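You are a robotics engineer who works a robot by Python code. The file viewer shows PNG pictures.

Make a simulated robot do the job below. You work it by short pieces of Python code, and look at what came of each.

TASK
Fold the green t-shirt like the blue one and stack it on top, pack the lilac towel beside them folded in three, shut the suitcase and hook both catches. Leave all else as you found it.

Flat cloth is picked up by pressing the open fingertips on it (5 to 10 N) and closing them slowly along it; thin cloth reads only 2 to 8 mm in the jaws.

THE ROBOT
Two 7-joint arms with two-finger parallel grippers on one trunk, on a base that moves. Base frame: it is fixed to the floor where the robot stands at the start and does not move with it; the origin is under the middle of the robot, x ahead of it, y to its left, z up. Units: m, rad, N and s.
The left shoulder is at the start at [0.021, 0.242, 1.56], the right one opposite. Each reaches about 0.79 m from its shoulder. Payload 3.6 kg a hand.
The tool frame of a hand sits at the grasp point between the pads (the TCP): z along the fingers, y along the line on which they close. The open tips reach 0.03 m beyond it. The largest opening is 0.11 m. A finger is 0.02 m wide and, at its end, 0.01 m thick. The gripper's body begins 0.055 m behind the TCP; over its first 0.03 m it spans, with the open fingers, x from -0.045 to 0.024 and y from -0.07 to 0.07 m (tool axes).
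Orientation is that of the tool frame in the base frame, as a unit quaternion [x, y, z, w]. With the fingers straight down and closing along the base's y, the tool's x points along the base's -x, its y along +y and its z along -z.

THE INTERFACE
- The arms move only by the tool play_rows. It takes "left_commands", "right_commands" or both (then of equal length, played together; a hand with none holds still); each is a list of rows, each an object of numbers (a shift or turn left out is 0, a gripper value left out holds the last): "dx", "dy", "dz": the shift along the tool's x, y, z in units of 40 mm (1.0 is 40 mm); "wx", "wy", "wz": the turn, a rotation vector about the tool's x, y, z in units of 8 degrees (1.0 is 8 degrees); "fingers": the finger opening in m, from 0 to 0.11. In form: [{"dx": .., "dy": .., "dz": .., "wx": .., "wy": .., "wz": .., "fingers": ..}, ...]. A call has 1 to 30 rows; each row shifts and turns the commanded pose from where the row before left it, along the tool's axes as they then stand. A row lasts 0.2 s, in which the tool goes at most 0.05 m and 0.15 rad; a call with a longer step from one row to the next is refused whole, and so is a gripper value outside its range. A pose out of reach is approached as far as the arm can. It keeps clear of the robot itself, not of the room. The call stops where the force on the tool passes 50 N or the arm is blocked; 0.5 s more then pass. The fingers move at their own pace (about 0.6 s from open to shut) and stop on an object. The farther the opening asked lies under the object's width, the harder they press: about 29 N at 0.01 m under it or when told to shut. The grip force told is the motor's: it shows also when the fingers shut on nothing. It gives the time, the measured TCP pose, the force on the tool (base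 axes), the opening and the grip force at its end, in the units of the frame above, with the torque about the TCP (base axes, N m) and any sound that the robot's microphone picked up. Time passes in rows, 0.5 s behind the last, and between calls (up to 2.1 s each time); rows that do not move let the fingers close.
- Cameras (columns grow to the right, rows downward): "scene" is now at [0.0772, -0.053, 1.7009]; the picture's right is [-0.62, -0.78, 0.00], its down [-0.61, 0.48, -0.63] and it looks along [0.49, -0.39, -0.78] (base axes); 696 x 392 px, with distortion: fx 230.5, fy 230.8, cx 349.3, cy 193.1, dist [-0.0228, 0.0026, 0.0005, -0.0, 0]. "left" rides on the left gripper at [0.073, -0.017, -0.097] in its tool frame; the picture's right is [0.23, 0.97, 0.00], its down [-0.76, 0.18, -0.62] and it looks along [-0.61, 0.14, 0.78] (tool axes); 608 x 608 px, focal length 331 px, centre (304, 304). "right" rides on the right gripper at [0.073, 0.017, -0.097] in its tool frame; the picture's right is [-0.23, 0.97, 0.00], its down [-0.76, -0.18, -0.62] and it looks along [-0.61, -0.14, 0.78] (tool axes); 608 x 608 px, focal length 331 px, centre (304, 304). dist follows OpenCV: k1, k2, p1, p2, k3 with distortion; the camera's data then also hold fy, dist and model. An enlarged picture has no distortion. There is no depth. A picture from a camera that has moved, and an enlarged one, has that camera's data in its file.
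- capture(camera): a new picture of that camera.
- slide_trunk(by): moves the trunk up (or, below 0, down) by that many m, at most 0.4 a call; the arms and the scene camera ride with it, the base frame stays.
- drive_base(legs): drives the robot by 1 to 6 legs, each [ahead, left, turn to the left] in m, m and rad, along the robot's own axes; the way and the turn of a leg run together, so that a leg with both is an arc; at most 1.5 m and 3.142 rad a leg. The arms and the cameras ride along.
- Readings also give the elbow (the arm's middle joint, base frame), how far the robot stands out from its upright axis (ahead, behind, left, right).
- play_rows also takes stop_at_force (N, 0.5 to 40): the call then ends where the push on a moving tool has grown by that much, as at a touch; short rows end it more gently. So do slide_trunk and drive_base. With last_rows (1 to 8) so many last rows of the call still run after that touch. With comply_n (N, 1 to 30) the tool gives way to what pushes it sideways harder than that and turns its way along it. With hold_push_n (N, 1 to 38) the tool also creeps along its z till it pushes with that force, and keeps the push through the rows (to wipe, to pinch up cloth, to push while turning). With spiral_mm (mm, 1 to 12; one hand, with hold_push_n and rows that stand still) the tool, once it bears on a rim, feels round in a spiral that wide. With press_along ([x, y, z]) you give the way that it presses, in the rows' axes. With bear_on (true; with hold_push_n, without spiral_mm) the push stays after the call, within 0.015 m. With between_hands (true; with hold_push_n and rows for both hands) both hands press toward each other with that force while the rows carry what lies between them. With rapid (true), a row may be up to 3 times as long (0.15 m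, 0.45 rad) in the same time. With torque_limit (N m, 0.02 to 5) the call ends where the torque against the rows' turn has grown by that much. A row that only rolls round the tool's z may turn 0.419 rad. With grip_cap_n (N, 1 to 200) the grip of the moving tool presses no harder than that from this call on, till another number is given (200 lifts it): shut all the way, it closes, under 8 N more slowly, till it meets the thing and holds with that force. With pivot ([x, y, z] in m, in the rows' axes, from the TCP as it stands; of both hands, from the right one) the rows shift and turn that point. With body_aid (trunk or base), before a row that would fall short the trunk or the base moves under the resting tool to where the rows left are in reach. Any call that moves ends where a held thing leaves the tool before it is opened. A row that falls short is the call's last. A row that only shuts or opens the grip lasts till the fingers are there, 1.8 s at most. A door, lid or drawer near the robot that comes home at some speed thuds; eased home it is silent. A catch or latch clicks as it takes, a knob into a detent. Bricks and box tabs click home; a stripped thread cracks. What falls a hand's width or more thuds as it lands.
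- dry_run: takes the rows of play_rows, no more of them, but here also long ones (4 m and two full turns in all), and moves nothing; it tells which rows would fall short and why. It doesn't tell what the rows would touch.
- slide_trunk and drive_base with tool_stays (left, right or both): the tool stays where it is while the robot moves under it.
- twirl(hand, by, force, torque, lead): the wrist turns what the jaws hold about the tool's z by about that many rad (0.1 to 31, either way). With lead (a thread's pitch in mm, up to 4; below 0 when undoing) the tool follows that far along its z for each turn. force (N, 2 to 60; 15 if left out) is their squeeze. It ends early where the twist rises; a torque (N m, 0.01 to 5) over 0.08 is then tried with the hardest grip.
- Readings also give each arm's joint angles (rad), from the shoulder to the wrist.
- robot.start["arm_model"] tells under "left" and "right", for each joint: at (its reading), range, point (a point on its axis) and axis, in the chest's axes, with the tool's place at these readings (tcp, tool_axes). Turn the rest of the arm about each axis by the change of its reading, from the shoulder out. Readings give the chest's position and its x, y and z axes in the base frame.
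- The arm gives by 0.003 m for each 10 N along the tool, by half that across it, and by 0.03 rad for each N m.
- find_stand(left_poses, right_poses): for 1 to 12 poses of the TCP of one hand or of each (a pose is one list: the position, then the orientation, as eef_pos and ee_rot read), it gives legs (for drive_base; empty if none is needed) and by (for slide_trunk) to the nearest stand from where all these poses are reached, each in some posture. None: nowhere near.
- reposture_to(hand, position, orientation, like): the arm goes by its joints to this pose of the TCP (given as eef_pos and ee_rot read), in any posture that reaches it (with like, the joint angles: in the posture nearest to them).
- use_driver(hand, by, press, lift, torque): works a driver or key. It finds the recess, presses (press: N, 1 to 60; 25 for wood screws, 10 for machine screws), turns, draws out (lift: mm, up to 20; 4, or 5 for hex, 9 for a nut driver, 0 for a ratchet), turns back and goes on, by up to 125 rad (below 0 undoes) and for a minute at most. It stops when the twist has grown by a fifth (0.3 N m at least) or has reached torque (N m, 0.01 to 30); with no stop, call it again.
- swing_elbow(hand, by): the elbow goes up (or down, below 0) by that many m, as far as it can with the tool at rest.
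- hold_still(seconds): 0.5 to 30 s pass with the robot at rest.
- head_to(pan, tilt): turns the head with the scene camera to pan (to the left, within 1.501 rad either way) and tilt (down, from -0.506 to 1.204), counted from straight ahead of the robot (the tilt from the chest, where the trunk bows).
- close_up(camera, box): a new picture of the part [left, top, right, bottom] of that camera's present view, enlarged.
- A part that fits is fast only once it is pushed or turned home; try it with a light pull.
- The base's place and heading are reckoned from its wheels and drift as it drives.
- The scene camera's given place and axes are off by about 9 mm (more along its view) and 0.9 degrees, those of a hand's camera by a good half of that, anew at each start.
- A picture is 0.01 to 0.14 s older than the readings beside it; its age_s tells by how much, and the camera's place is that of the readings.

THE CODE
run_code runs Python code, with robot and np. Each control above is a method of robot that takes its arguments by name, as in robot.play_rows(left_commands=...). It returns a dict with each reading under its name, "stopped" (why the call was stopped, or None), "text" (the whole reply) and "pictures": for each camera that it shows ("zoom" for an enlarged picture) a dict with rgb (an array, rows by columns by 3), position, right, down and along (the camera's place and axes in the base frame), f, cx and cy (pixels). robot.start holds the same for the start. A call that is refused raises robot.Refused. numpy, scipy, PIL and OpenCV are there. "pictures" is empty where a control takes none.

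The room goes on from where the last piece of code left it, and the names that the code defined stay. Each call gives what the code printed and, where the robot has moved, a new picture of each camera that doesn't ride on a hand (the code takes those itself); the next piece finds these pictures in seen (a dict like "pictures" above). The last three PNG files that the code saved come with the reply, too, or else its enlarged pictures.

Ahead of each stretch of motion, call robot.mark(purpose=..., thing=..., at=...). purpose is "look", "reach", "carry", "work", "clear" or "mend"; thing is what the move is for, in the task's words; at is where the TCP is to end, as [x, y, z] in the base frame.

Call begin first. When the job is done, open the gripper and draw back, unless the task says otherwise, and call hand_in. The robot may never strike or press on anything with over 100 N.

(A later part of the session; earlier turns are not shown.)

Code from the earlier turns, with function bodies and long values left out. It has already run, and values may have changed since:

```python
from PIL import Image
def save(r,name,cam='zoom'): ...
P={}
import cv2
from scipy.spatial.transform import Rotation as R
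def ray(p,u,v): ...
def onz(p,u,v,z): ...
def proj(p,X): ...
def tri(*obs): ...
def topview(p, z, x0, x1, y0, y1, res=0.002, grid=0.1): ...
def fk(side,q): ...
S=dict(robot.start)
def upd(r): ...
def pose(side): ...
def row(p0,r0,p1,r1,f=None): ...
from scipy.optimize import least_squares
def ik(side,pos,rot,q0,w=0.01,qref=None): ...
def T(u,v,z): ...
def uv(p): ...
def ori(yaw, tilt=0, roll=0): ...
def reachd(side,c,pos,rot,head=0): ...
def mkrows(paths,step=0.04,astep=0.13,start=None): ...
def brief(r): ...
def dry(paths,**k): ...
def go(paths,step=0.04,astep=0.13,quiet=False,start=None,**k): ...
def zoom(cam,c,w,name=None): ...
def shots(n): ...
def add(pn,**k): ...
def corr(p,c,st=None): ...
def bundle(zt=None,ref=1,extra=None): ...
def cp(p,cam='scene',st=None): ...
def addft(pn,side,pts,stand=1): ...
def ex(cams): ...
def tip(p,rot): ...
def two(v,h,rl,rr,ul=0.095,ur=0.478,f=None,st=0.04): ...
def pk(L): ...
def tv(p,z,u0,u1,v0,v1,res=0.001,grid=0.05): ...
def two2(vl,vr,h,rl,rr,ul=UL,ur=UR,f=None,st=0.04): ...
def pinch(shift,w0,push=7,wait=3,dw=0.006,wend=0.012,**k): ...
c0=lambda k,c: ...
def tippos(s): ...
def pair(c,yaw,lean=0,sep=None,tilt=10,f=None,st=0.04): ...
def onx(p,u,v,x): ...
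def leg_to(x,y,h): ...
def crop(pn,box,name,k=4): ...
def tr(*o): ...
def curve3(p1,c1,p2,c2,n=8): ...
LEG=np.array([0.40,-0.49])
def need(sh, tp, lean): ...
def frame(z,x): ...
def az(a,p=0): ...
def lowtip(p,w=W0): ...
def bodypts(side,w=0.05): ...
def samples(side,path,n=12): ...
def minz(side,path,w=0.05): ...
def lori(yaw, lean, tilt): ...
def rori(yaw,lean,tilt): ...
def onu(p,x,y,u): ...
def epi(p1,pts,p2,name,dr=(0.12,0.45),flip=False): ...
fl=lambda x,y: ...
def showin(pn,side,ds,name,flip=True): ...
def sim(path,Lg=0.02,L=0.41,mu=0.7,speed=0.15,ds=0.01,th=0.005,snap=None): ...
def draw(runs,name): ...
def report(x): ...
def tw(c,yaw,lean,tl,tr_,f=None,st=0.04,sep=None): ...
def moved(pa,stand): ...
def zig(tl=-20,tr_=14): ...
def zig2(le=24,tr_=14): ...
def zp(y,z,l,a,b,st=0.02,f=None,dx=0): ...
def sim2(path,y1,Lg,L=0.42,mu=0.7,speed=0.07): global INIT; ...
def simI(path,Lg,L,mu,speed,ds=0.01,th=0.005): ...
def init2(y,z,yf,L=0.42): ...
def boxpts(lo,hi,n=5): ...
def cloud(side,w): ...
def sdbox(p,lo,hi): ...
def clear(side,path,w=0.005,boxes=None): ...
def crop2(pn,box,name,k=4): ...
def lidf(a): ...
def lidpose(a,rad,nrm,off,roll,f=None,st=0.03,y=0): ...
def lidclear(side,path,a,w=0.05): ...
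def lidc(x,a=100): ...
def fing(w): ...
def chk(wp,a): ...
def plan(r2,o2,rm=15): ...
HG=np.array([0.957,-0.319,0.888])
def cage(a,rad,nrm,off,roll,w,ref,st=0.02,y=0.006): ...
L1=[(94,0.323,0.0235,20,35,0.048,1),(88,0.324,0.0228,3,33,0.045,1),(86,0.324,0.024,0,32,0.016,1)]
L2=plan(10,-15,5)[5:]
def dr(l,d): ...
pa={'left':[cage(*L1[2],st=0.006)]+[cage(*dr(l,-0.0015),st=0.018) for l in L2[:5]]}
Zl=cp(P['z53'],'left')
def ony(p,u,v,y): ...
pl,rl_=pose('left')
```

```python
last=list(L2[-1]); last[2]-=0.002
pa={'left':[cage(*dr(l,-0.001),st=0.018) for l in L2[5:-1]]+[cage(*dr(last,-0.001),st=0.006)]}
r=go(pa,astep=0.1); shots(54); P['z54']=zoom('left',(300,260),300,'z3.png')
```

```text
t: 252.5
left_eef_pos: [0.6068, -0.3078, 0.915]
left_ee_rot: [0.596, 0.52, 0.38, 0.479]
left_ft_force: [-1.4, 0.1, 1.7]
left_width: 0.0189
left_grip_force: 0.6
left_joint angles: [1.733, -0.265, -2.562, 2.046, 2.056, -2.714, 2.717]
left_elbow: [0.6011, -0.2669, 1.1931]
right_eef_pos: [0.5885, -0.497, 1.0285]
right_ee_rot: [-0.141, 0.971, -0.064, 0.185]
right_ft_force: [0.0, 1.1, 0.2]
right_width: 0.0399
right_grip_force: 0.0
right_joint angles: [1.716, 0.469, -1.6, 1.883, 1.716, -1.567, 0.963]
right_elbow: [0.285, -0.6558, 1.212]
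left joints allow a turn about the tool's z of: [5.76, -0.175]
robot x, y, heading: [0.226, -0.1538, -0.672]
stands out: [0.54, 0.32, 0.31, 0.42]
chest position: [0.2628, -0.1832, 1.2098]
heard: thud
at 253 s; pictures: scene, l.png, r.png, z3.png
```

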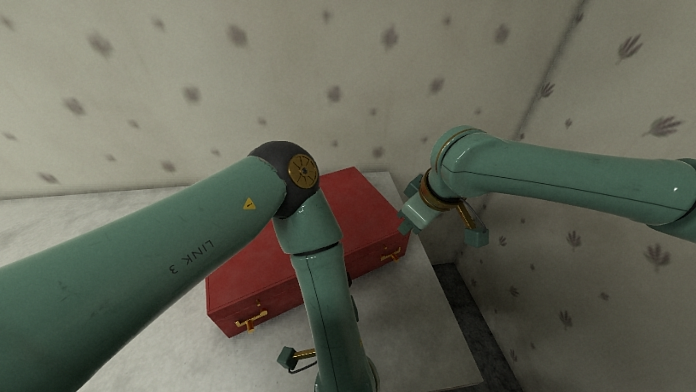

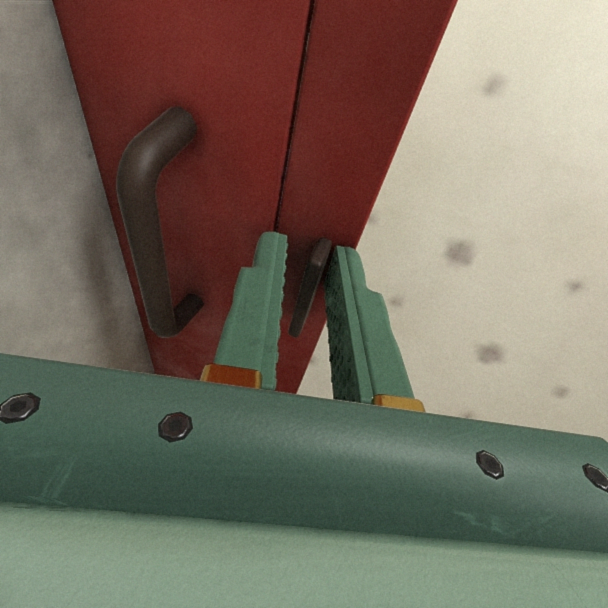

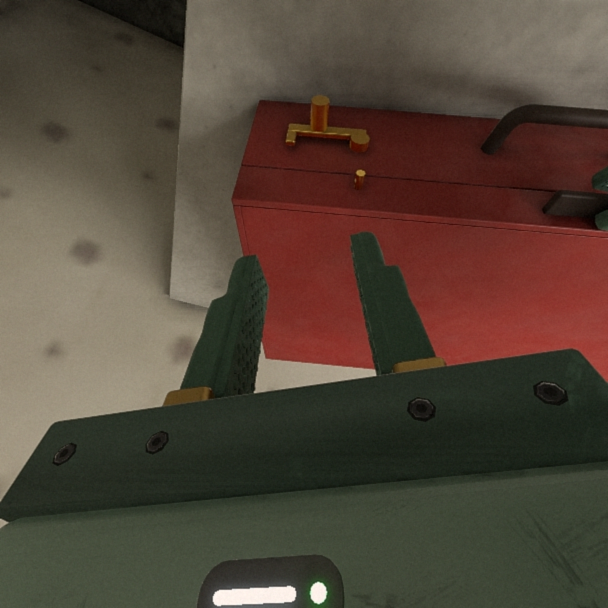

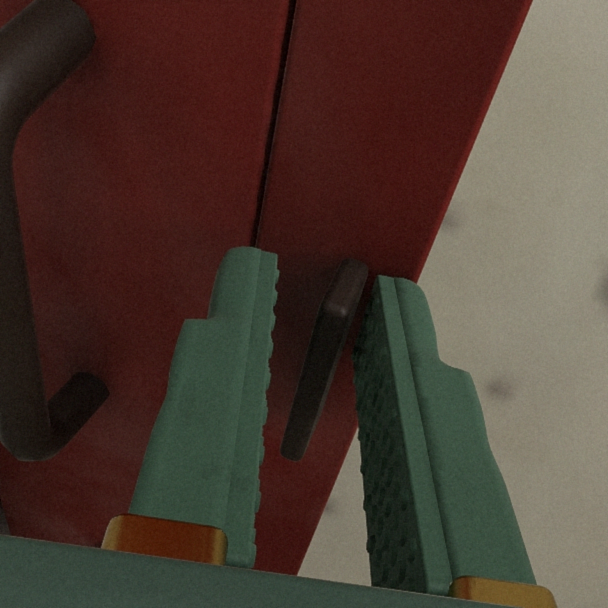

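```python
P['cr54']=zoom('right',(328,145),130,'z1.png'); P['cl54']=zoom('scene',(252,316),75,'z2.png'); P['cs54']=zoom('scene',(390,252),60,'z3.png')
```

```text
at 253 s; pictures: z1.png, z2.png, z3.png
```

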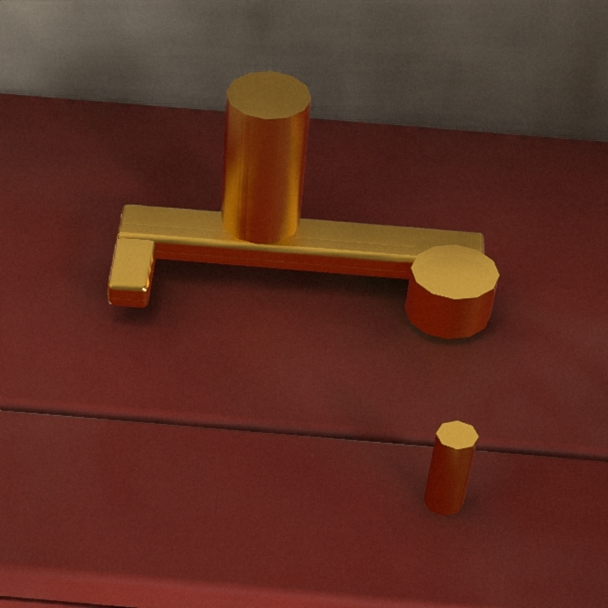

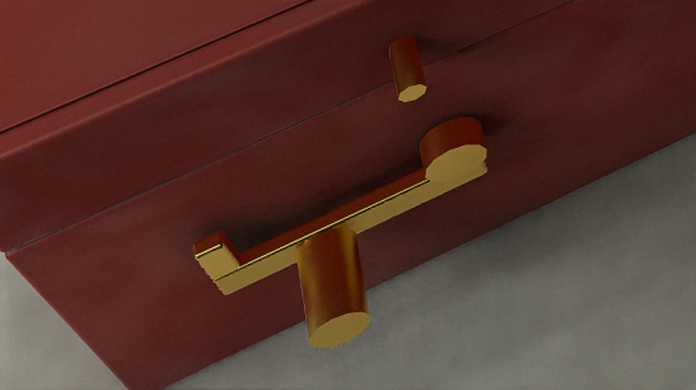

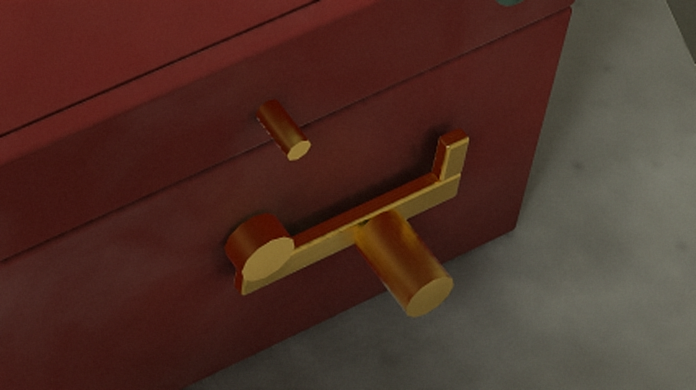

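```python
A,B,Cl=cp(P['cr54'],'right'),cp(P['cs54']),cp(P['cl54'])
K={}
for k,a_,b_ in(('pivot',(455,273),(268,260)),('knob',(268,94),(429,297)),('knobbase',(261,222),(381,228)),('pin',(457,435),(298,151)),('pinbase',(445,502),(270,110)),('tooth',(129,286),(458,142)),('barend',(122,206),(457,198))):
    x,e=tri((A,*a_),(B,*b_)); K[k]=x; print(k,x,np.round(e,4))
dx=-0.003
for k,xy in(('pivot',(456,164)),('knob',(339,329)),('pin',(412,93)),('tooth',(208,252))):
    print('L',k,onx(Cl,*xy,K[k][0]+dx),onz(Cl,*xy,K[k][2]))
```

```text
pivot [ 0.6348 -0.4714  0.8558] [0.0005 0.0005]
knob [ 0.6164 -0.5038  0.8442] [0.0007 0.0007]
knobbase [ 0.635  -0.5032  0.8472] [0.0006 0.0006]
pin [ 0.6308 -0.4714  0.8997] [0.0007 0.0007]
pinbase [ 0.6415 -0.4712  0.9012] [0.0007 0.0007]
tooth [ 0.6365 -0.5229  0.865 ] [0.0008 0.0008]
barend [ 0.6368 -0.5264  0.8427] [0.0001 0.0001]
L pivot [ 0.6318 -0.1718  0.8584] [ 0.6332 -0.1715  0.8558]
L knob [ 0.6134 -0.1398  0.8466] [ 0.6146 -0.1394  0.8442]
L pin [ 0.6278 -0.172   0.9024] [ 0.6294 -0.1716  0.8997]
L tooth [ 0.6335 -0.1198  0.8656] [ 0.6338 -0.1196  0.865 ]
at 253 s; pictures: none, as the robot has not moved
```

```python
PIV={'right':np.array([0.6348,-0.4714,0.856]),'left':np.array([0.632,-0.1716,0.857])}
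XE={'right':0.6164,'left':0.6138}   # knob's outer end
Xv=np.array([1.,0,0])
def knob(side,th):
    s=1 if side=='left' else -1; a=np.radians(th-15.7)
    return PIV[side]*[0,1,1]+0.0333*np.array([0,s*np.cos(a),np.sin(a)])+Xv*XE[side]
def hookpose(side,th,rho,beta,gam,w,back=0,st=0.01,cshift=0):
    s=1 if side=='left' else -1; r_,b_,g_=np.radians([rho,beta,gam])
    c=np.array([0,-s*np.sin(r_),np.cos(r_)]); p=np.array([0,s*np.cos(r_),np.sin(r_)])
    z=np.cos(g_)*(np.cos(b_)*Xv-np.sin(b_)*p)-np.sin(g_)*c; Rr=frame(z,np.sin(b_)*Xv+np.cos(b_)*p)
    t=knob(side,th)+Xv*(0.012-0.009*np.sin(b_))-p*0.009*np.cos(b_)*min(1,beta/35)*0.8-back*z+cshift*c
    return (tip(t,Rr),Rr,w,st)
CASE={'table':((0.3,-0.7,0.7),(1.0,0.2,0.802)),'case':((0.641,-0.556,0.8),(0.957,-0.087,0.922)),'handle':((0.603,-0.375,0.845),(0.642,-0.265,0.868)),'tab':((0.624,-0.345,0.903),(0.642,-0.293,0.911))}
def hookpath(side,r0,r1,beta,gam):
    return [hookpose(side,0,r0,beta,gam,0.026,back=0.04),hookpose(side,0,r0,beta,gam,0.026)]+[hookpose(side,th,r0+(r1-r0)*th/90,beta,gam,0.017) for th in range(15,91,15)]
pl,rl_=pose('left'); out=(pl-0.035*rl_.apply([0,0,1]),rl_,0.026)
for r0,r1,beta,gam in((35,55,35,10),(35,55,50,5),(40,55,60,0),(30,55,20,15)):
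    print('==',r0,r1,beta,gam)
    for side in('left','right'):
        path=([out] if side=='left' else [])+hookpath(side,r0,r1,beta,gam)
        print(side,clear(side,path,0.026,CASE)); print('   ',robot.dry_run(**mkrows({side:[w[:2] for w in path]},0.05,0.2))['text'][:330])
```

```text
== 35 55 35 10
left {'table': 0.009, 'case': 0.008, 'handle': 0.018, 'tab': -0.002}
    left hand would fall short: row 1, 2, 3, 4, 5, 6, 7, 8, 9, 10, 11, 12 (row 1: the arm would meet the robot's body; short by 0.019 m and 0.0 rad; the last pose is in reach with the trunk moved by 0.05 m; with body_aid the robot looks for a place from which the rows are in reach)
right {'table': 0.008, 'case': 0.009, 'handle': 0.08, 'tab': 0.109}
    every row is in reach
== 35 55 50 5
left {'table': 0.016, 'case': 0.008, 'handle': 0.018, 'tab': -0.002}
    left hand would fall short: row 1, 2, 3, 4, 5, 6, 7, 8, 9, 10, 11, 12, 13 (row 1: the arm would meet the robot's body; short by 0.019 m and 0.0 rad; the last pose is in reach with the trunk moved by 0.05 m; with body_aid the robot looks for a place from which the rows are in reach)
right {'table': 0.015, 'case': 0.011, 'handle': 0.083, 'tab': 0.11}
    every row is in reach
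== 40 55 60 0
left {'table': 0.023, 'case': 0.008, 'handle': 0.018, 'tab': -0.002}
    left hand would fall short: row 1, 2, 3, 4, 5, 6, 7, 8, 9, 10, 11, 12, 13, 14 (row 1: the arm would meet the robot's body; short by 0.019 m and 0.0 rad; the last pose is in reach with the trunk moved by 0.1 m; with body_aid the robot looks for a place from which the rows are in reach)
right {'table': 0.022, 'case': 0.012, 'handle': 0.086, 'tab': 0.113}
    every row is in reach
== 30 55 20 15
left {'table': 0.001, 'case': 0.008, 'handle': 0.018, 'tab': -0.002}
    left hand would fall short: row 1, 2, 3, 4, 5 (row 1: the arm would meet the robot's body; short by 0.019 m and 0.0 rad; the last pose is in reach with the trunk moved by 0.05 m; with body_aid the robot looks for a place from which the rows are in reach)
right {'table': -0.0, 'case': 0.007, 'handle': 0.076, 'tab': 0.089}
    every row is in reach
at 253 s; pictures: scene
```

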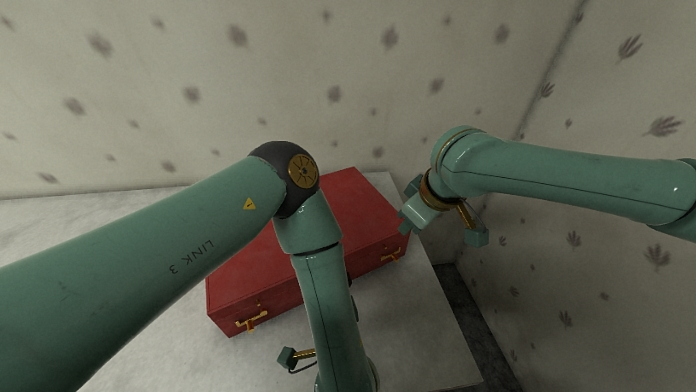

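```python
def ride(side,stand):
    x0,y0,h0=S['robot x, y, heading']; Rz=R.from_euler('z',stand[2]-h0); p,r=pose(side)
    return Rz.apply(p-[x0,y0,0])+[stand[0],stand[1],0],Rz*r
for stand in([0.13,-0.25,np.radians(-8)],[0.10,-0.25,np.radians(-12)],[0.12,-0.22,np.radians(-18)],[0.10,-0.22,np.radians(-25)],[0.08,-0.27,np.radians(-10)]):
    print('==',stand,uv([stand[0],stand[1],0])[:2],ride('left',stand)[0],ride('right',stand)[0])
    for side in('left','right'):
        path=hookpath(side,35,55,50,5)
        print('   ',side,robot.dry_run(**mkrows(moved({side:[w[:2] for w in path]},stand),0.04,0.13))['text'][:260])
```

```text
== [0.13, -0.25, np.float64(-0.13962634015954636)] [-0.2757  0.1695] [ 0.5363 -0.1894  0.915 ] [ 0.6165 -0.3617  1.0285]
    left left hand would fall short: row 2, 3, 4, 5, 6, 7, 8, 9, 10, 11 (row 2: joint 3, 6 at its end (1 is at the shoulder); short by 0.009 m and 0.122 rad; another posture of the arm reaches the last pose; with body_aid the robot looks for a place from which the rows
    right every row is in reach
== [0.1, -0.25, np.float64(-0.20943951023931956)] [-0.3041  0.1597] [ 0.5095 -0.2179  0.915 ] [ 0.5776 -0.3954  1.0285]
    left left hand would fall short: row 2, 3, 4, 5, 6, 7, 8, 9, 10, 11 (row 2: joint 3, 6 at its end (1 is at the shoulder); short by 0.014 m and 0.122 rad; another posture of the arm reaches the last pose; with body_aid the robot looks for a place from which the rows
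    right every row is in reach
== [0.12, -0.22, np.float64(-0.3141592653589793)] [-0.2949  0.1946] [ 0.5306 -0.2309  0.915 ] [ 0.5797 -0.4145  1.0285]
    left left hand would fall short: row 1, 2, 3, 4, 5, 6, 7, 8, 9, 10 (row 1: joint 3, 6 at its end (1 is at the shoulder); short by 0.006 m and 0.052 rad; another posture of the arm reaches the last pose; with body_aid the robot looks for a place from which the rows 
    right every row is in reach
== [0.1, -0.22, np.float64(-0.4363323129985824)] [-0.3138  0.1881] [ 0.5062 -0.2808  0.915 ] [ 0.5326 -0.4691  1.0285]
    left left hand would fall short: row 1, 2, 3, 4, 5, 6, 7, 8, 9 (row 1: joint 3, 6 at its end (1 is at the shoulder); short by 0.011 m and 0.07 rad; another posture of the arm reaches the last pose; with body_aid the robot looks for a place from which the rows are i
    right every row is in reach
== [0.08, -0.27, np.float64(-0.17453292519943295)] [-0.3165  0.1343] [ 0.4881 -0.2236  0.915 ] [ 0.5623 -0.3986  1.0285]
    left left hand would fall short: row 2, 3, 4, 5, 6, 7, 8, 9, 10, 11 (row 2: joint 3, 6 at its end (1 is at the shoulder); short by 0.015 m and 0.122 rad; another posture of the arm reaches the last pose; with body_aid the robot looks for a place from which the rows
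    right every row is in reach
at 253 s; pictures: scene
```

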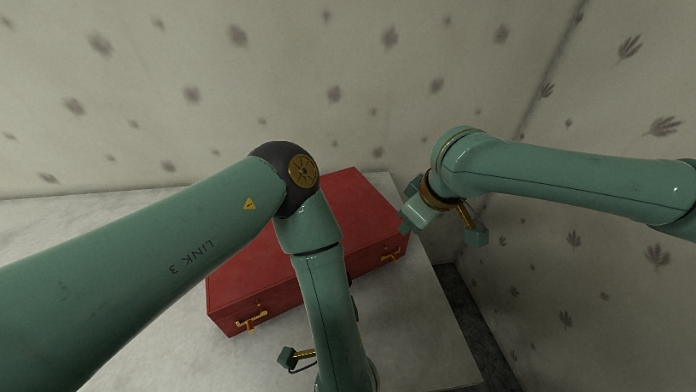

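```python
stand=[0.13,-0.25,np.radians(-8)]
path=hookpath('left',35,55,50,5)
p1,r1=ride('left',stand)
for via,rv in(([0.57,-0.15,1.0],lori(0,45,0)),([0.58,-0.10,1.02],lori(-10,35,15)),([0.60,-0.12,1.0],lori(0,40,25)),([0.56,-0.08,0.97],lori(0,55,20)),([0.62,-0.15,1.05],lori(10,30,0))):
    pp=[(tip(via,rv),rv)]+[w[:2] for w in path]
    print(via,robot.dry_run(**mkrows(moved({'left':pp},stand),0.04,0.13))['text'][:200])
# postures for the catch by my own model
def chest_local(p,r,stand):
    Rc=R.from_euler('z',stand[2])*R.from_euler('y',0.128); c=np.array([stand[0],stand[1],1.21])+R.from_euler('z',stand[2]).apply([0.047,0,0])
    return Rc.inv().apply(p-c),Rc.inv()*r,Rc,c
pp,rr,Rc,c=chest_local(path[0][0],path[0][1],stand)
for q0 in(S['left_joint angles'],[0.3,0.6,-0.6,2.0,1.0,-1.2,0.5],[0.869,0.326,-1.148,1.871,1.042,-1.838,0.197]):
    q,e=ik('left',pp,rr,q0); print(q.round(2),round(e,4),(Rc.apply(fk('left',q)[2][3])+c).round(3))
```

```text
[0.57, -0.15, 1.0] left hand would fall short: row 5 (row 5: joint 4 at its end (1 is at the shoulder); short by 0.022 m and 0.122 rad; another posture of the arm reaches the last pose; with body_aid the robot looks for
[0.58, -0.1, 1.02] left hand would fall short: row 4, 5, 6, 7, 8 (row 4: joint 4 at its end (1 is at the shoulder); short by 0.009 m and 0.052 rad; another posture of the arm reaches the last pose; with body_aid the rob
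[0.6, -0.12, 1.0] left hand would fall short: row 5, 6, 7, 8 (row 5: joint 4 at its end (1 is at the shoulder); short by 0.01 m and 0.07 rad; another posture of the arm reaches the last pose; with body_aid the robot lo
[0.56, -0.08, 0.97] left hand would fall short: row 4, 5, 6 (row 4: joint 3, 4 at its end (1 is at the shoulder); short by 0.019 m and 0.105 rad; another posture of the arm reaches the last pose; with body_aid the robot 
[0.62, -0.15, 1.05] every row is in reach
[ 1.69  1.02 -2.54  2.21 -0.47 -0.85  0.29] 0.0 [0.44  0.211 1.182]
[ 0.42  1.17 -1.03  2.21  0.06 -0.55 -0.81] 0.0 [0.323 0.247 1.073]
[ 0.72  1.21 -1.38  2.21 -0.12 -0.57 -0.54] 0.0 [0.348 0.248 1.097]
at 253 s; pictures: scene
```

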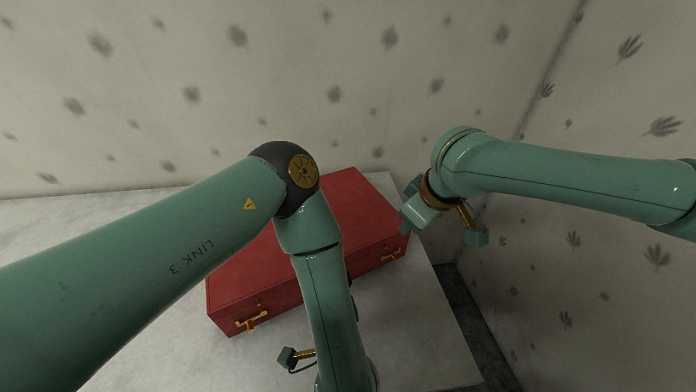

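```python
stand=[0.07,-0.26,np.radians(-8)]
print(ride('left',stand)[0],ride('right',stand)[0])
for via,rv in(([0.57,-0.15,0.96],lori(0,45,0)),([0.57,-0.15,0.93],lori(0,50,10)),([0.58,-0.14,0.98],lori(0,40,10)),([0.56,-0.16,0.95],lori(5,45,0))):
    pp=[(tip(via,rv),rv)]+[w[:2] for w in path]
    print(via,robot.dry_run(**mkrows(moved({'left':pp},stand),0.04,0.13))['text'][:200])
print(robot.dry_run(**mkrows(moved({'right':[w[:2] for w in hookpath('right',35,55,50,5)]},stand),0.04,0.13))['text'][:200])
x0,y0,h0=S['robot x, y, heading']
l1=[float(v) for v in R.from_euler('z',-h0).apply([-0.035,0,0])[:2]]+[0.0]
Sx0=S['robot x, y, heading']; S['robot x, y, heading']=[x0-0.035,y0,h0]; l2=leg_to(*stand); S['robot x, y, heading']=Sx0
def trace(legs):
    q=np.array([x0,y0,0.]); h=h0; rel={s:R.from_euler('z',-h0).apply(tippos(s)-q) for s in('left','right')}
    for lg in legs:
        for i in range(5):
            q=q+R.from_euler('z',h+lg[2]/10).apply([lg[0]/5,lg[1]/5,0]); h+=lg[2]/5
            print('u %.3f leg %.3f'%(uv(q)[0],np.linalg.norm(q[:2]-LEG)),*[(q+R.from_euler('z',h).apply(rel[s])).round(3) for s in rel])
print(l1,l2); trace([l1,l2]); print('one leg'); trace([leg_to(*stand)])
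```

```text
[ 0.4763 -0.1994  0.915 ] [ 0.5565 -0.3717  1.0285]
[0.57, -0.15, 0.96] every row is in reach
[0.57, -0.15, 0.93] every row is in reach
[0.58, -0.14, 0.98] every row is in reach
[0.56, -0.16, 0.95] every row is in reach
every row is in reach
[-0.027390234448218188, -0.02178933355730831, 0.0] [-0.07007301560414107, -0.14707196853176668, 0.5323736598404537]
u -0.223 leg 0.382 [ 0.628 -0.313  0.907] [ 0.593 -0.499  1.001]
u -0.229 leg 0.385 [ 0.621 -0.313  0.907] [ 0.586 -0.499  1.001]
u -0.236 leg 0.389 [ 0.614 -0.313  0.907] [ 0.579 -0.499  1.001]
u -0.243 leg 0.392 [ 0.607 -0.313  0.907] [ 0.572 -0.499  1.001]
u -0.249 leg 0.396 [ 0.6   -0.313  0.907] [ 0.565 -0.499  1.001]
u -0.271 leg 0.399 [ 0.586 -0.285  0.907] [ 0.571 -0.473  1.001]
u -0.290 leg 0.401 [ 0.57  -0.258  0.907] [ 0.574 -0.447  1.001]
u -0.306 leg 0.402 [ 0.55  -0.233  0.907] [ 0.575 -0.42   1.001]
u -0.319 leg 0.403 [ 0.528 -0.21   0.907] [ 0.572 -0.394  1.001]
u -0.329 leg 0.402 [ 0.503 -0.19   0.907] [ 0.567 -0.368  1.001]
one leg
u -0.245 leg 0.384 [ 0.615 -0.283  0.907] [ 0.599 -0.472  1.001]
u -0.271 leg 0.389 [ 0.591 -0.255  0.907] [ 0.595 -0.445  1.001]
u -0.294 leg 0.394 [ 0.564 -0.23   0.907] [ 0.589 -0.418  1.001]
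u -0.313 leg 0.398 [ 0.535 -0.208  0.907] [ 0.579 -0.392  1.001]
u -0.329 leg 0.402 [ 0.503 -0.19   0.907] [ 0.567 -0.368  1.001]
at 253 s; pictures: scene
```

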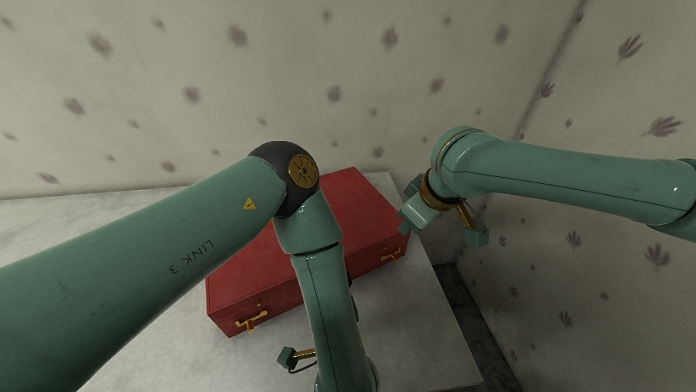

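```python
robot.mark(purpose='clear',thing='suitcase lid',at=[0.476,-0.2,0.915])
r=upd(robot.drive_base(legs=[leg_to(*stand)])); brief(r)
r=upd(robot.head_to(pan=0.0,tilt=0.75))
shots(55)
```

```text
t: 254.5
left_eef_pos: [0.4781, -0.198, 0.9146]
left_ee_rot: [0.437, 0.66, 0.492, 0.362]
left_ft_force: [0.4, -0.5, 0.1]
left_width: 0.0189
left_grip_force: 0.0
left_joint angles: [1.731, -0.262, -2.56, 2.046, 2.053, -2.714, 2.714]
left_elbow: [0.452, -0.165, 1.1931]
right_eef_pos: [0.5589, -0.37, 1.0278]
right_ee_rot: [-0.393, 0.899, -0.013, 0.195]
right_ft_force: [-0.2, 0.6, 0.2]
right_width: 0.0399
right_grip_force: 0.1
right_joint angles: [1.714, 0.471, -1.6, 1.883, 1.716, -1.567, 0.962]
right_elbow: [0.378, -0.662, 1.2109]
robot x, y, heading: [0.0726, -0.2621, -0.135]
stands out: [0.54, 0.3, 0.31, 0.42]
chest position: [0.1188, -0.2661, 1.2098]
at 256 s; pictures: scene, s.png, l.png, r.png
```

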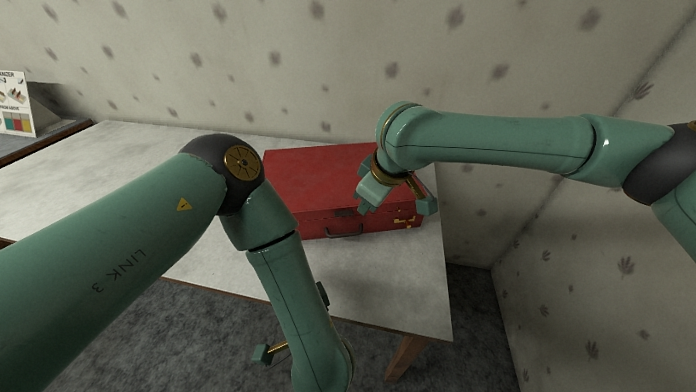

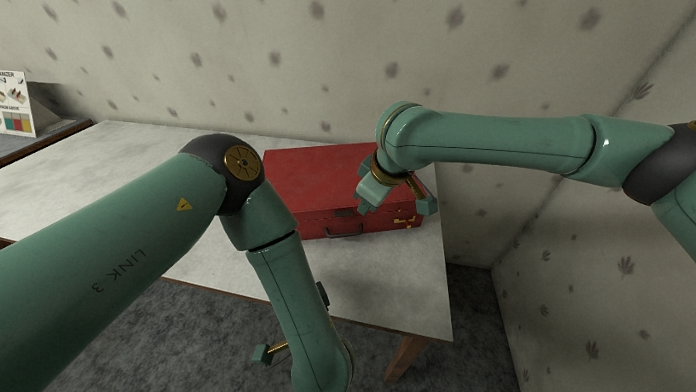

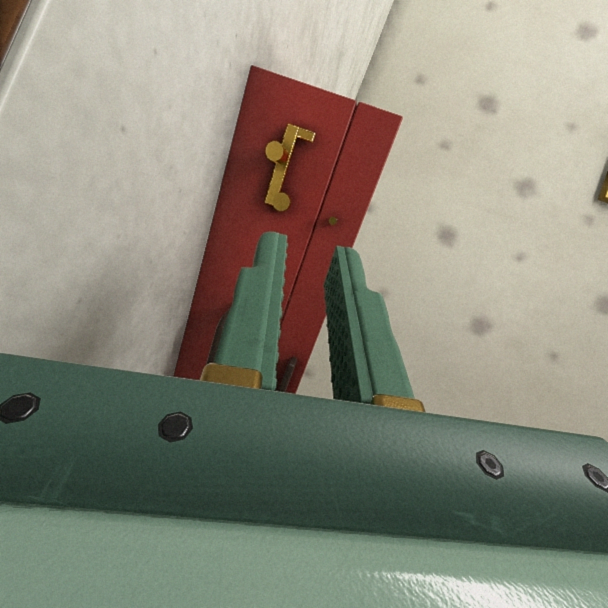

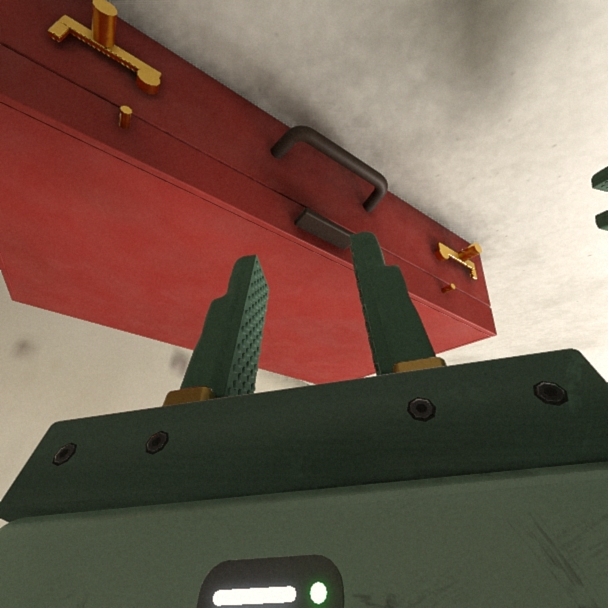

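```python
P['a55']=zoom('left',(298,175),130); P['b55']=zoom('right',(458,266),102); P['c55']=zoom('right',(105,68),136); P['d55']=zoom('scene',(405,218),60,'z3.png')
Image.fromarray(np.hstack([P['a55']['rgb'],P['b55']['rgb']])).save('z1.png'); Image.fromarray(P['c55']['rgb']).save('z2.png')
```

```text
at 256 s; pictures: z3.png, z1.png, z2.png
```

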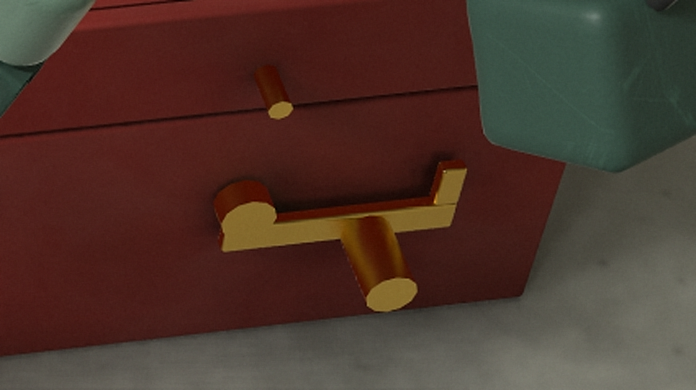

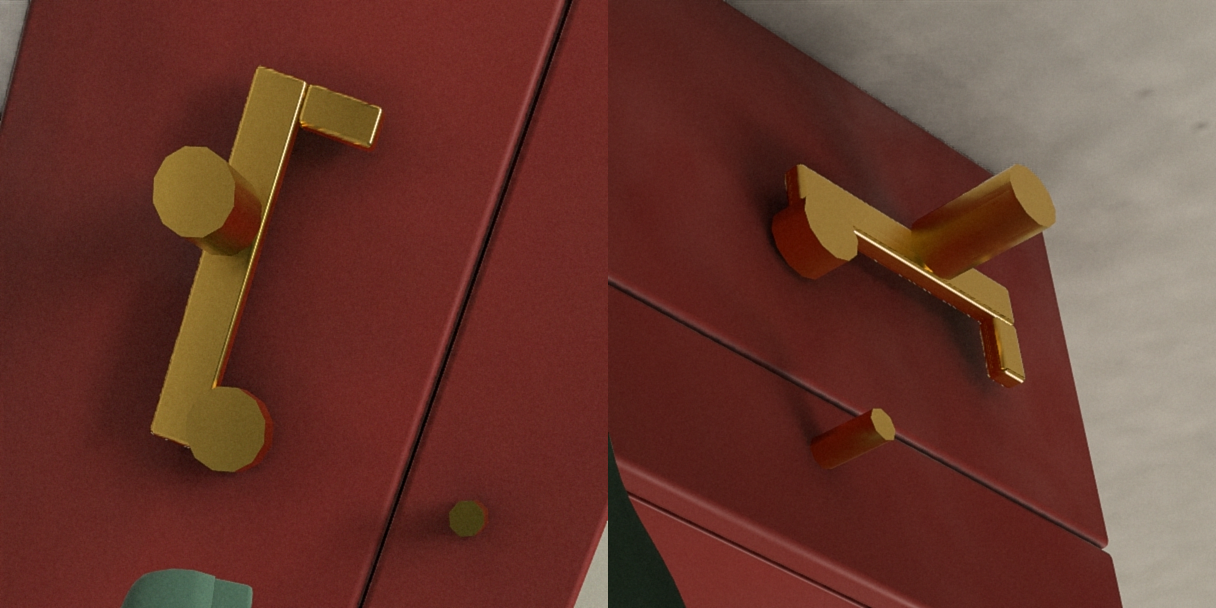

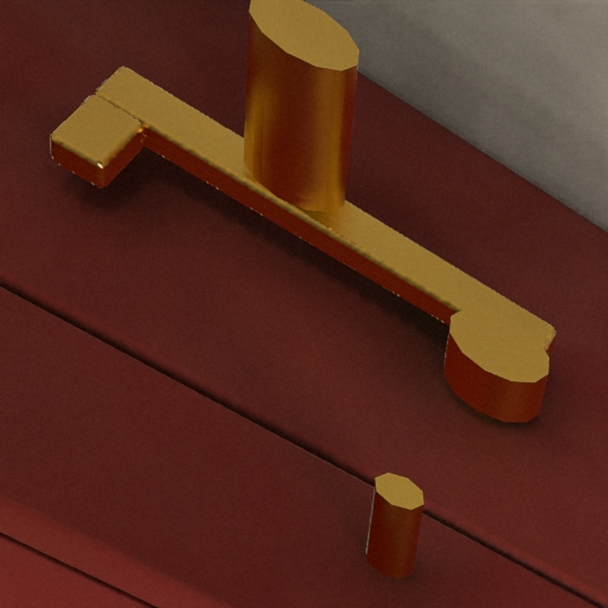

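```python
A,B,C,D=cp(P['a55'],'left'),cp(P['b55'],'right'),cp(P['c55'],'right'),cp(P['d55'])
KL={k:tri((A,*a_),(B,b_[0]-608,b_[1])) for k,a_,b_ in(('pivot',(226,430),(831,228)),('knob',(194,192),(1033,196)),('pin',(466,518),(883,424)))}
KR={k:tri((C,*a_),(D,*b_)) for k,a_,b_ in(('pivot',(499,346),(249,218)),('knob',(305,33),(392,294)),('pin',(399,491),(280,110)))}
for d in(KL,KR):
    for k,(x,e) in d.items(): print(k,x,np.round(e,4))
for s,d in(('left',KL),('right',KR)):
    off=(d['knob'][0]-d['pivot'][0]); print(s,off,np.hypot(*off[1:]),np.degrees(np.arctan2(off[2],abs(off[1]))))
    PIV[s]=d['pivot'][0].copy(); XE[s]=d['knob'][0][0]
PIV['left'][2]-=0.0005
CASE['case']=((min(XE.values())+0.026,-0.556,0.8),(0.957,-0.087,0.922))
HP={s:hookpath(s,35,55,50,5) for s in('left','right')}
rv=lori(0,50,10); pr,rr_=pose('right'); tgt=HP['right'][0]
rm=R.from_rotvec((tgt[1]*rr_.inv()).as_rotvec()*0.5)*rr_
pa={'left':[(tip([0.565,-0.15,0.93],rv),rv,0.026),HP['left'][0][:3]],'right':[(tip([0.57,-0.47,0.94],rm),rm,0.026),HP['right'][0][:3]]}
for s in pa: print(clear(s,pa[s]+HP[s][1:],0.026,CASE))
t=dry(pa)
```

```text
pivot [ 0.6272 -0.1726  0.8617] [0.0024 0.0024]
knob [ 0.6077 -0.1421  0.8507] [0.0023 0.0023]
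pin [ 0.623  -0.1723  0.9039] [0.0022 0.0022]
pivot [ 0.6346 -0.4681  0.8575] [0.0007 0.0007]
knob [ 0.6154 -0.4999  0.8472] [0.0003 0.0003]
pin [ 0.6321 -0.4686  0.899 ] [0.0005 0.0005]
left [-0.0195  0.0305 -0.011 ] 0.0324056634255849 -19.882896380877106
right [-0.0192 -0.0317 -0.0102] 0.03335035643891653 -17.88266033153659
{'table': 0.02, 'case': 0.012, 'handle': 0.08, 'tab': 0.105}
{'table': 0.016, 'case': 0.004, 'handle': 0.08, 'tab': 0.101}
rows 16 | every row is in reach
at 256 s; pictures: scene
```

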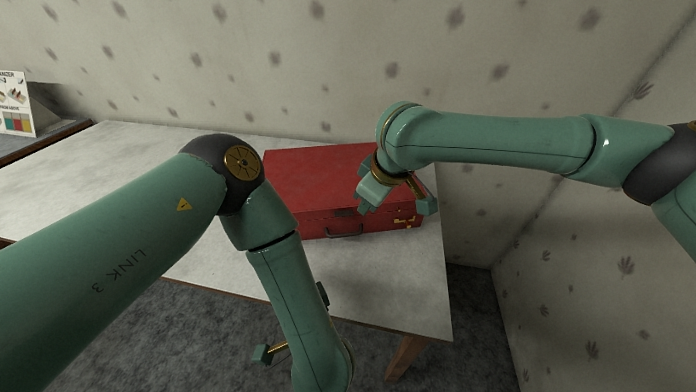

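```python
def knob(side,th):
    s=1 if side=='left' else -1; a=np.radians(th-18)
    return PIV[side]*[0,1,1]+0.033*np.array([0,s*np.cos(a),np.sin(a)])+Xv*XE[side]
HP={s:hookpath(s,35,55,50,5) for s in('left','right')}
pa={'left':[(tip([0.565,-0.15,0.93],rv),rv,0.026),HP['left'][0][:3]],'right':[(tip([0.57,-0.47,0.94],rm),rm,0.026),HP['right'][0][:3]]}
robot.mark(purpose='reach',thing='both catches',at=HP['left'][1][0].tolist())
r=go(pa); shots(56)
P['a56']=zoom('left',(304,200),300); P['b56']=zoom('right',(304,200),300); P['d56']=zoom('scene',(342,225),200,'z3.png')
Image.fromarray(np.hstack([P['a56']['rgb'],P['b56']['rgb']])).save('z1.png')
```

```text
t: 259.3
left_eef_pos: [0.5681, -0.1043, 0.8839]
left_ee_rot: [0.852, 0.17, 0.296, 0.397]
left_ft_force: [0.5, -0.3, 0.1]
left_width: 0.0258
left_grip_force: 0.0
left_joint angles: [1.587, 1.077, -2.286, 2.061, -0.45, -0.579, 0.124]
left_elbow: [0.3682, 0.21, 1.17]
right_eef_pos: [0.5758, -0.5365, 0.88]
right_ee_rot: [0.851, -0.17, 0.297, -0.397]
right_ft_force: [-0.5, 0.8, 0.7]
right_width: 0.0258
right_grip_force: 0.0
right_joint angles: [1.367, 0.995, -1.888, 1.7, 0.246, 0.052, -1.038]
right_elbow: [0.2501, -0.7768, 1.1359]
left joints allow a turn about the tool's z of: [3.316, -5.411]
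right joints allow a turn about the tool's z of: [5.236, -3.491]
robot x, y, heading: [0.0726, -0.2622, -0.135]
stands out: [0.56, 0.3, 0.58, 0.56]
chest position: [0.1184, -0.2663, 1.21]
at 259 s; pictures: scene, r.png, z3.png, z1.png
```

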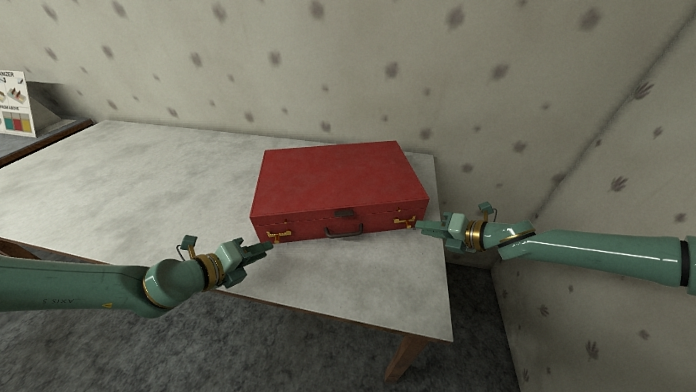

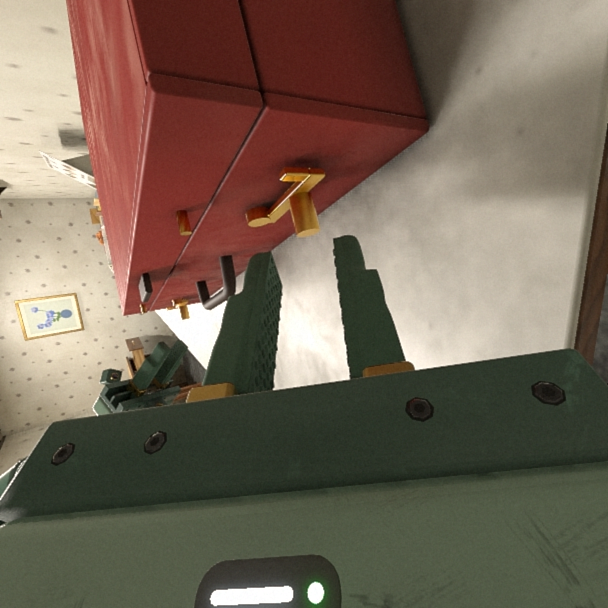

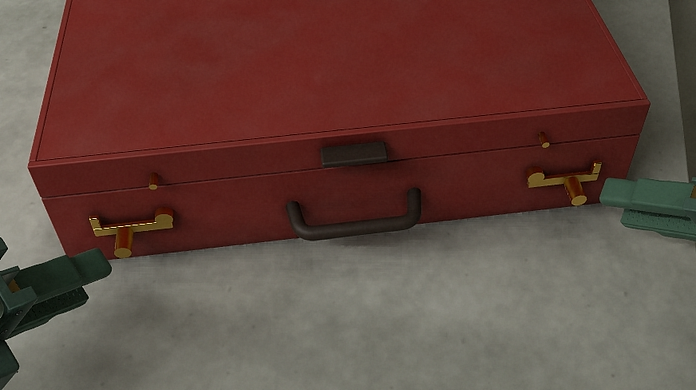

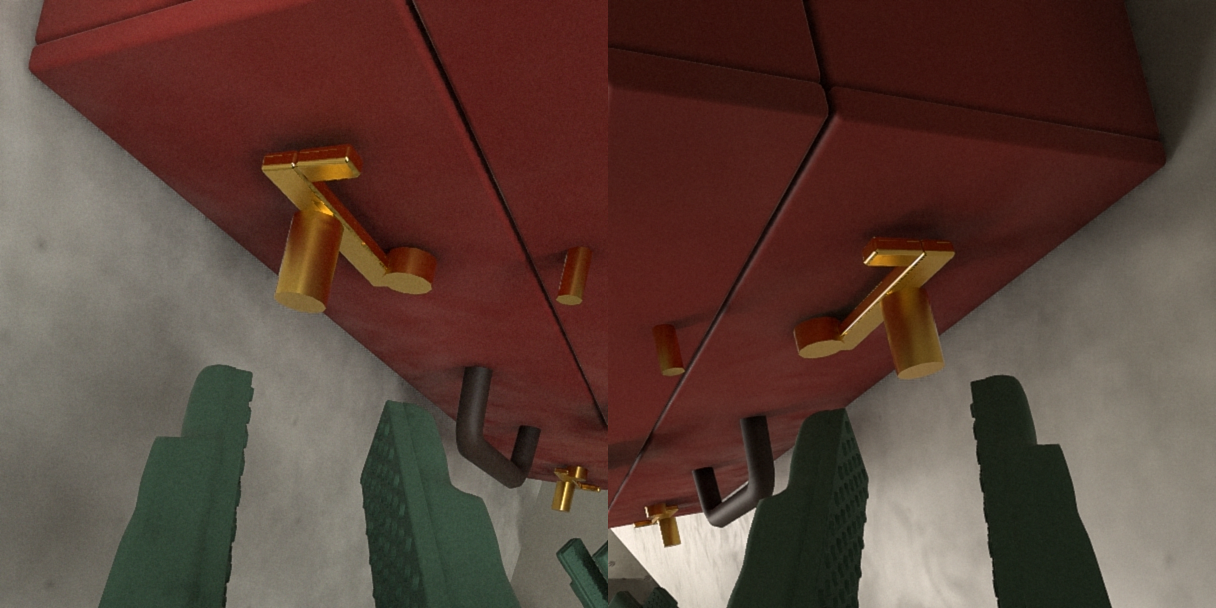

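```python
A2,B2,D2=cp(P['a56'],'left'),cp(P['b56'],'right'),cp(P['d56'])
for k,o in dict(pivot=((A2,408,284),(A,226,430),(D2,163,221)),knob=((A2,301,303),(A,194,192),(D2,124,254)),pin=((A2,569,299),(A,466,518),(D2,153,186))).items():
    print('L',k,tri(*o[:2]),tri(o[0],o[2]))
    KL[k]=tri(o[0],o[0],o[1],o[2])
for k,o in dict(pivot=((B2,820-608,349),(C,499,346),(D2,535,181)),knob=((B2,921-608,371),(C,305,33),(D2,578,201)),pin=((B2,672-608,372),(C,399,491),(D2,546,145))).items():
    print('R',k,tri(*o[:2]),tri(o[0],o[2]))
    KR[k]=tri(o[0],o[0],o[1],o[2])
for d in(KL,KR):
    for k,(x,e) in d.items(): print(k,x,np.round(e,4))
```

```text
L pivot (array([ 0.6417, -0.171 ,  0.8596]), [0.0011153553001986866, 0.0011153553001984782]) (array([ 0.636 , -0.1671,  0.8575]), [0.004727077959017243, 0.004727077959017305])
L knob (array([ 0.6217, -0.1388,  0.8478]), [0.0009733245214626377, 0.0009733245214626759]) (array([ 0.6173, -0.137 ,  0.8452]), [0.004460914145424372, 0.004460914145424489])
L pin (array([ 0.6367, -0.1709,  0.9039]), [0.001193129005557459, 0.0011931290055574764]) (array([ 0.6326, -0.1675,  0.9014]), [0.0033199114703032547, 0.0033199114703033753])
R pivot (array([ 0.634 , -0.4683,  0.858 ]), [0.0004355460586074737, 0.0004355460586075396]) (array([ 0.6339, -0.4666,  0.8567]), [0.0012844762553558685, 0.0012844762553559284])
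R knob (array([ 0.6156, -0.5002,  0.847 ]), [0.00020116623026186054, 0.00020116623026175814]) (array([ 0.6159, -0.4991,  0.8462]), [0.00024316704546510293, 0.00024316704546540116])
R pin (array([ 0.6299, -0.4682,  0.9012]), [0.00023454812490186818, 0.00023454812490193746]) (array([ 0.6302, -0.4681,  0.9014]), [0.0001622625943630447, 0.00016226259436311107])
pivot [ 0.6376 -0.1686  0.859 ] [0.0028 0.0028 0.0036 0.007 ]
knob [ 0.6187 -0.1378  0.847 ] [0.0025 0.0025 0.003  0.0067]
pin [ 0.6336 -0.1689  0.9029] [0.0021 0.0021 0.0032 0.0051]
pivot [ 0.634  -0.4674  0.8573] [0.0009 0.0009 0.0009 0.0019]
knob [ 0.6158 -0.4996  0.8465] [0.0002 0.0002 0.0007 0.0007]
pin [ 0.63   -0.4681  0.9013] [0.     0.     0.0004 0.0004]
at 259 s; pictures: none, as the robot has not moved
```

```python
geo={k:KR[k][0]-KR['pivot'][0] for k in KR}; gl={k:v*[1,-1,1] for k,v in geo.items()}
obs=dict(pivot=(408,284),knob=(301,303),pin=(569,299))
s=least_squares(lambda t:np.concatenate([proj(A2,t+gl[k])[0]-obs[k] for k in obs]),PIV['left']); print(s.x,s.fun.round(1),s.x+gl['knob'])
obr=dict(pivot=(212,349),knob=(313,371),pin=(64,372))
s2=least_squares(lambda t:np.concatenate([proj(B2,t+geo[k])[0]-obr[k] for k in obr]),PIV['right']); print(s2.x,s2.fun.round(1))
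PIV['left']=s.x.copy(); XE['left']=s.x[0]+gl['knob'][0]; PIV['right']=KR['pivot'][0].copy(); XE['right']=KR['knob'][0][0]
HP={s_:hookpath(s_,35,55,50,5) for s_ in('left','right')}
ims=[]
for side,pn,cam in(('left','a56',A2),('right','b56',B2)):
    im=np.ascontiguousarray(P[pn]['rgb']).copy(); p,r_,w,_=HP[side][1]
    for sg in(-1,1):
        q=proj(cam,[p+r_.apply([x,sg*0.013,z]) for x,z in((0.009,0),(0.009,0.03),(-0.009,0.03),(-0.009,0))]); cv2.polylines(im,[q.astype(np.int32)],False,(0,255,0),1)
    for th in range(0,91,15): cv2.circle(im,tuple(proj(cam,knob(side,th))[0].astype(int)),2,(0,128,255),-1)
    ims.append(im)
Image.fromarray(np.hstack(ims)).save('z1.png')
```

```text
[ 0.6392 -0.1679  0.8597] [-1.5  3.6  0.7 -2.8  0.7 -0.4] [ 0.6209 -0.1357  0.8489]
[ 0.6344 -0.4669  0.8573] [ 1.4  1.2 -0.7 -0.3 -0.6 -0.8]
at 259 s; pictures: z1.png
```

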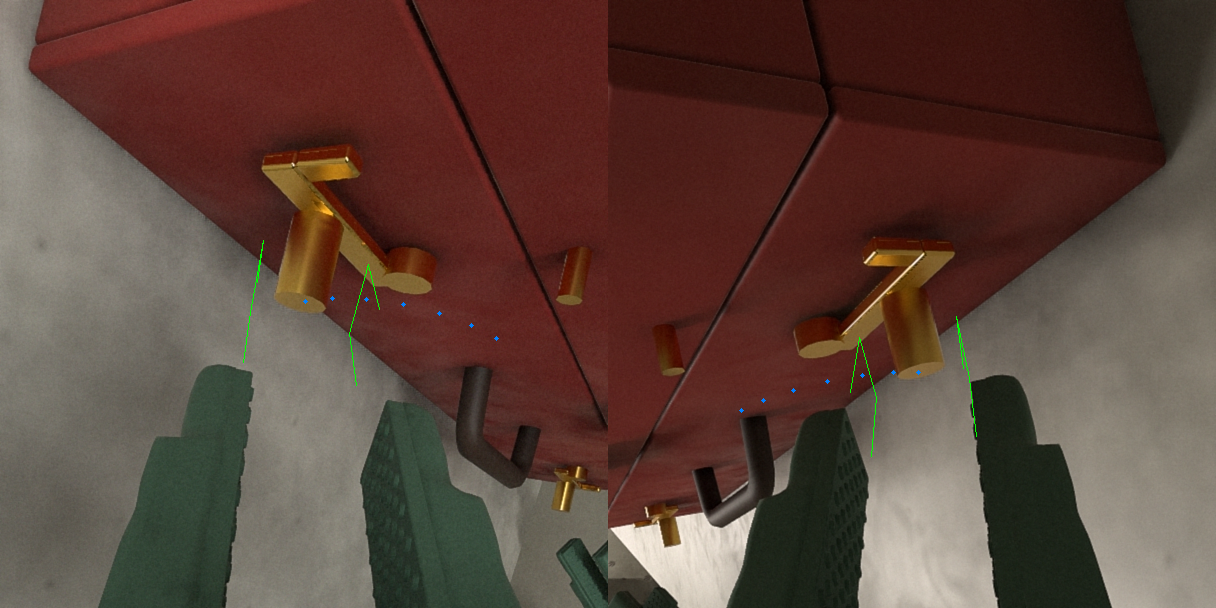

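```python
PIV['left']=np.array([0.638,-0.169,0.859]); XE['left']=0.620
HP={s_:hookpath(s_,35,55,50,5) for s_ in('left','right')}
r=go({s_:[HP[s_][1]] for s_ in HP},stop_at_force=5)
P['a57']=zoom('left',(304,250),220); P['b57']=zoom('right',(304,250),220); P['d57']=zoom('scene',(342,225),200,'z3.png')
Image.fromarray(np.hstack([P['a57']['rgb'],P['b57']['rgb']])).save('z1.png')
```

```text
t: 261.7
left_eef_pos: [0.6057, -0.1241, 0.8618]
left_ee_rot: [0.851, 0.172, 0.296, 0.397]
left_ft_force: [0.4, -0.2, 0.1]
left_width: 0.0258
left_grip_force: 0.1
left_joint angles: [1.464, 0.962, -2.149, 1.881, -0.454, -0.517, 0.129]
left_elbow: [0.3899, 0.1851, 1.146]
right_eef_pos: [0.6019, -0.5117, 0.8604]
right_ee_rot: [0.851, -0.171, 0.297, -0.398]
right_ft_force: [-0.5, 0.6, 0.7]
right_width: 0.0258
right_grip_force: 0.1
right_joint angles: [1.306, 0.869, -1.836, 1.576, 0.25, 0.044, -1.031]
right_elbow: [0.2761, -0.7538, 1.115]
left joints allow a turn about the tool's z of: [3.491, -5.411]
right joints allow a turn about the tool's z of: [5.236, -3.491]
robot x, y, heading: [0.0726, -0.2622, -0.135]
stands out: [0.58, 0.3, 0.56, 0.53]
chest position: [0.1181, -0.2664, 1.2103]
at 262 s; pictures: scene, z3.png, z1.png
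```

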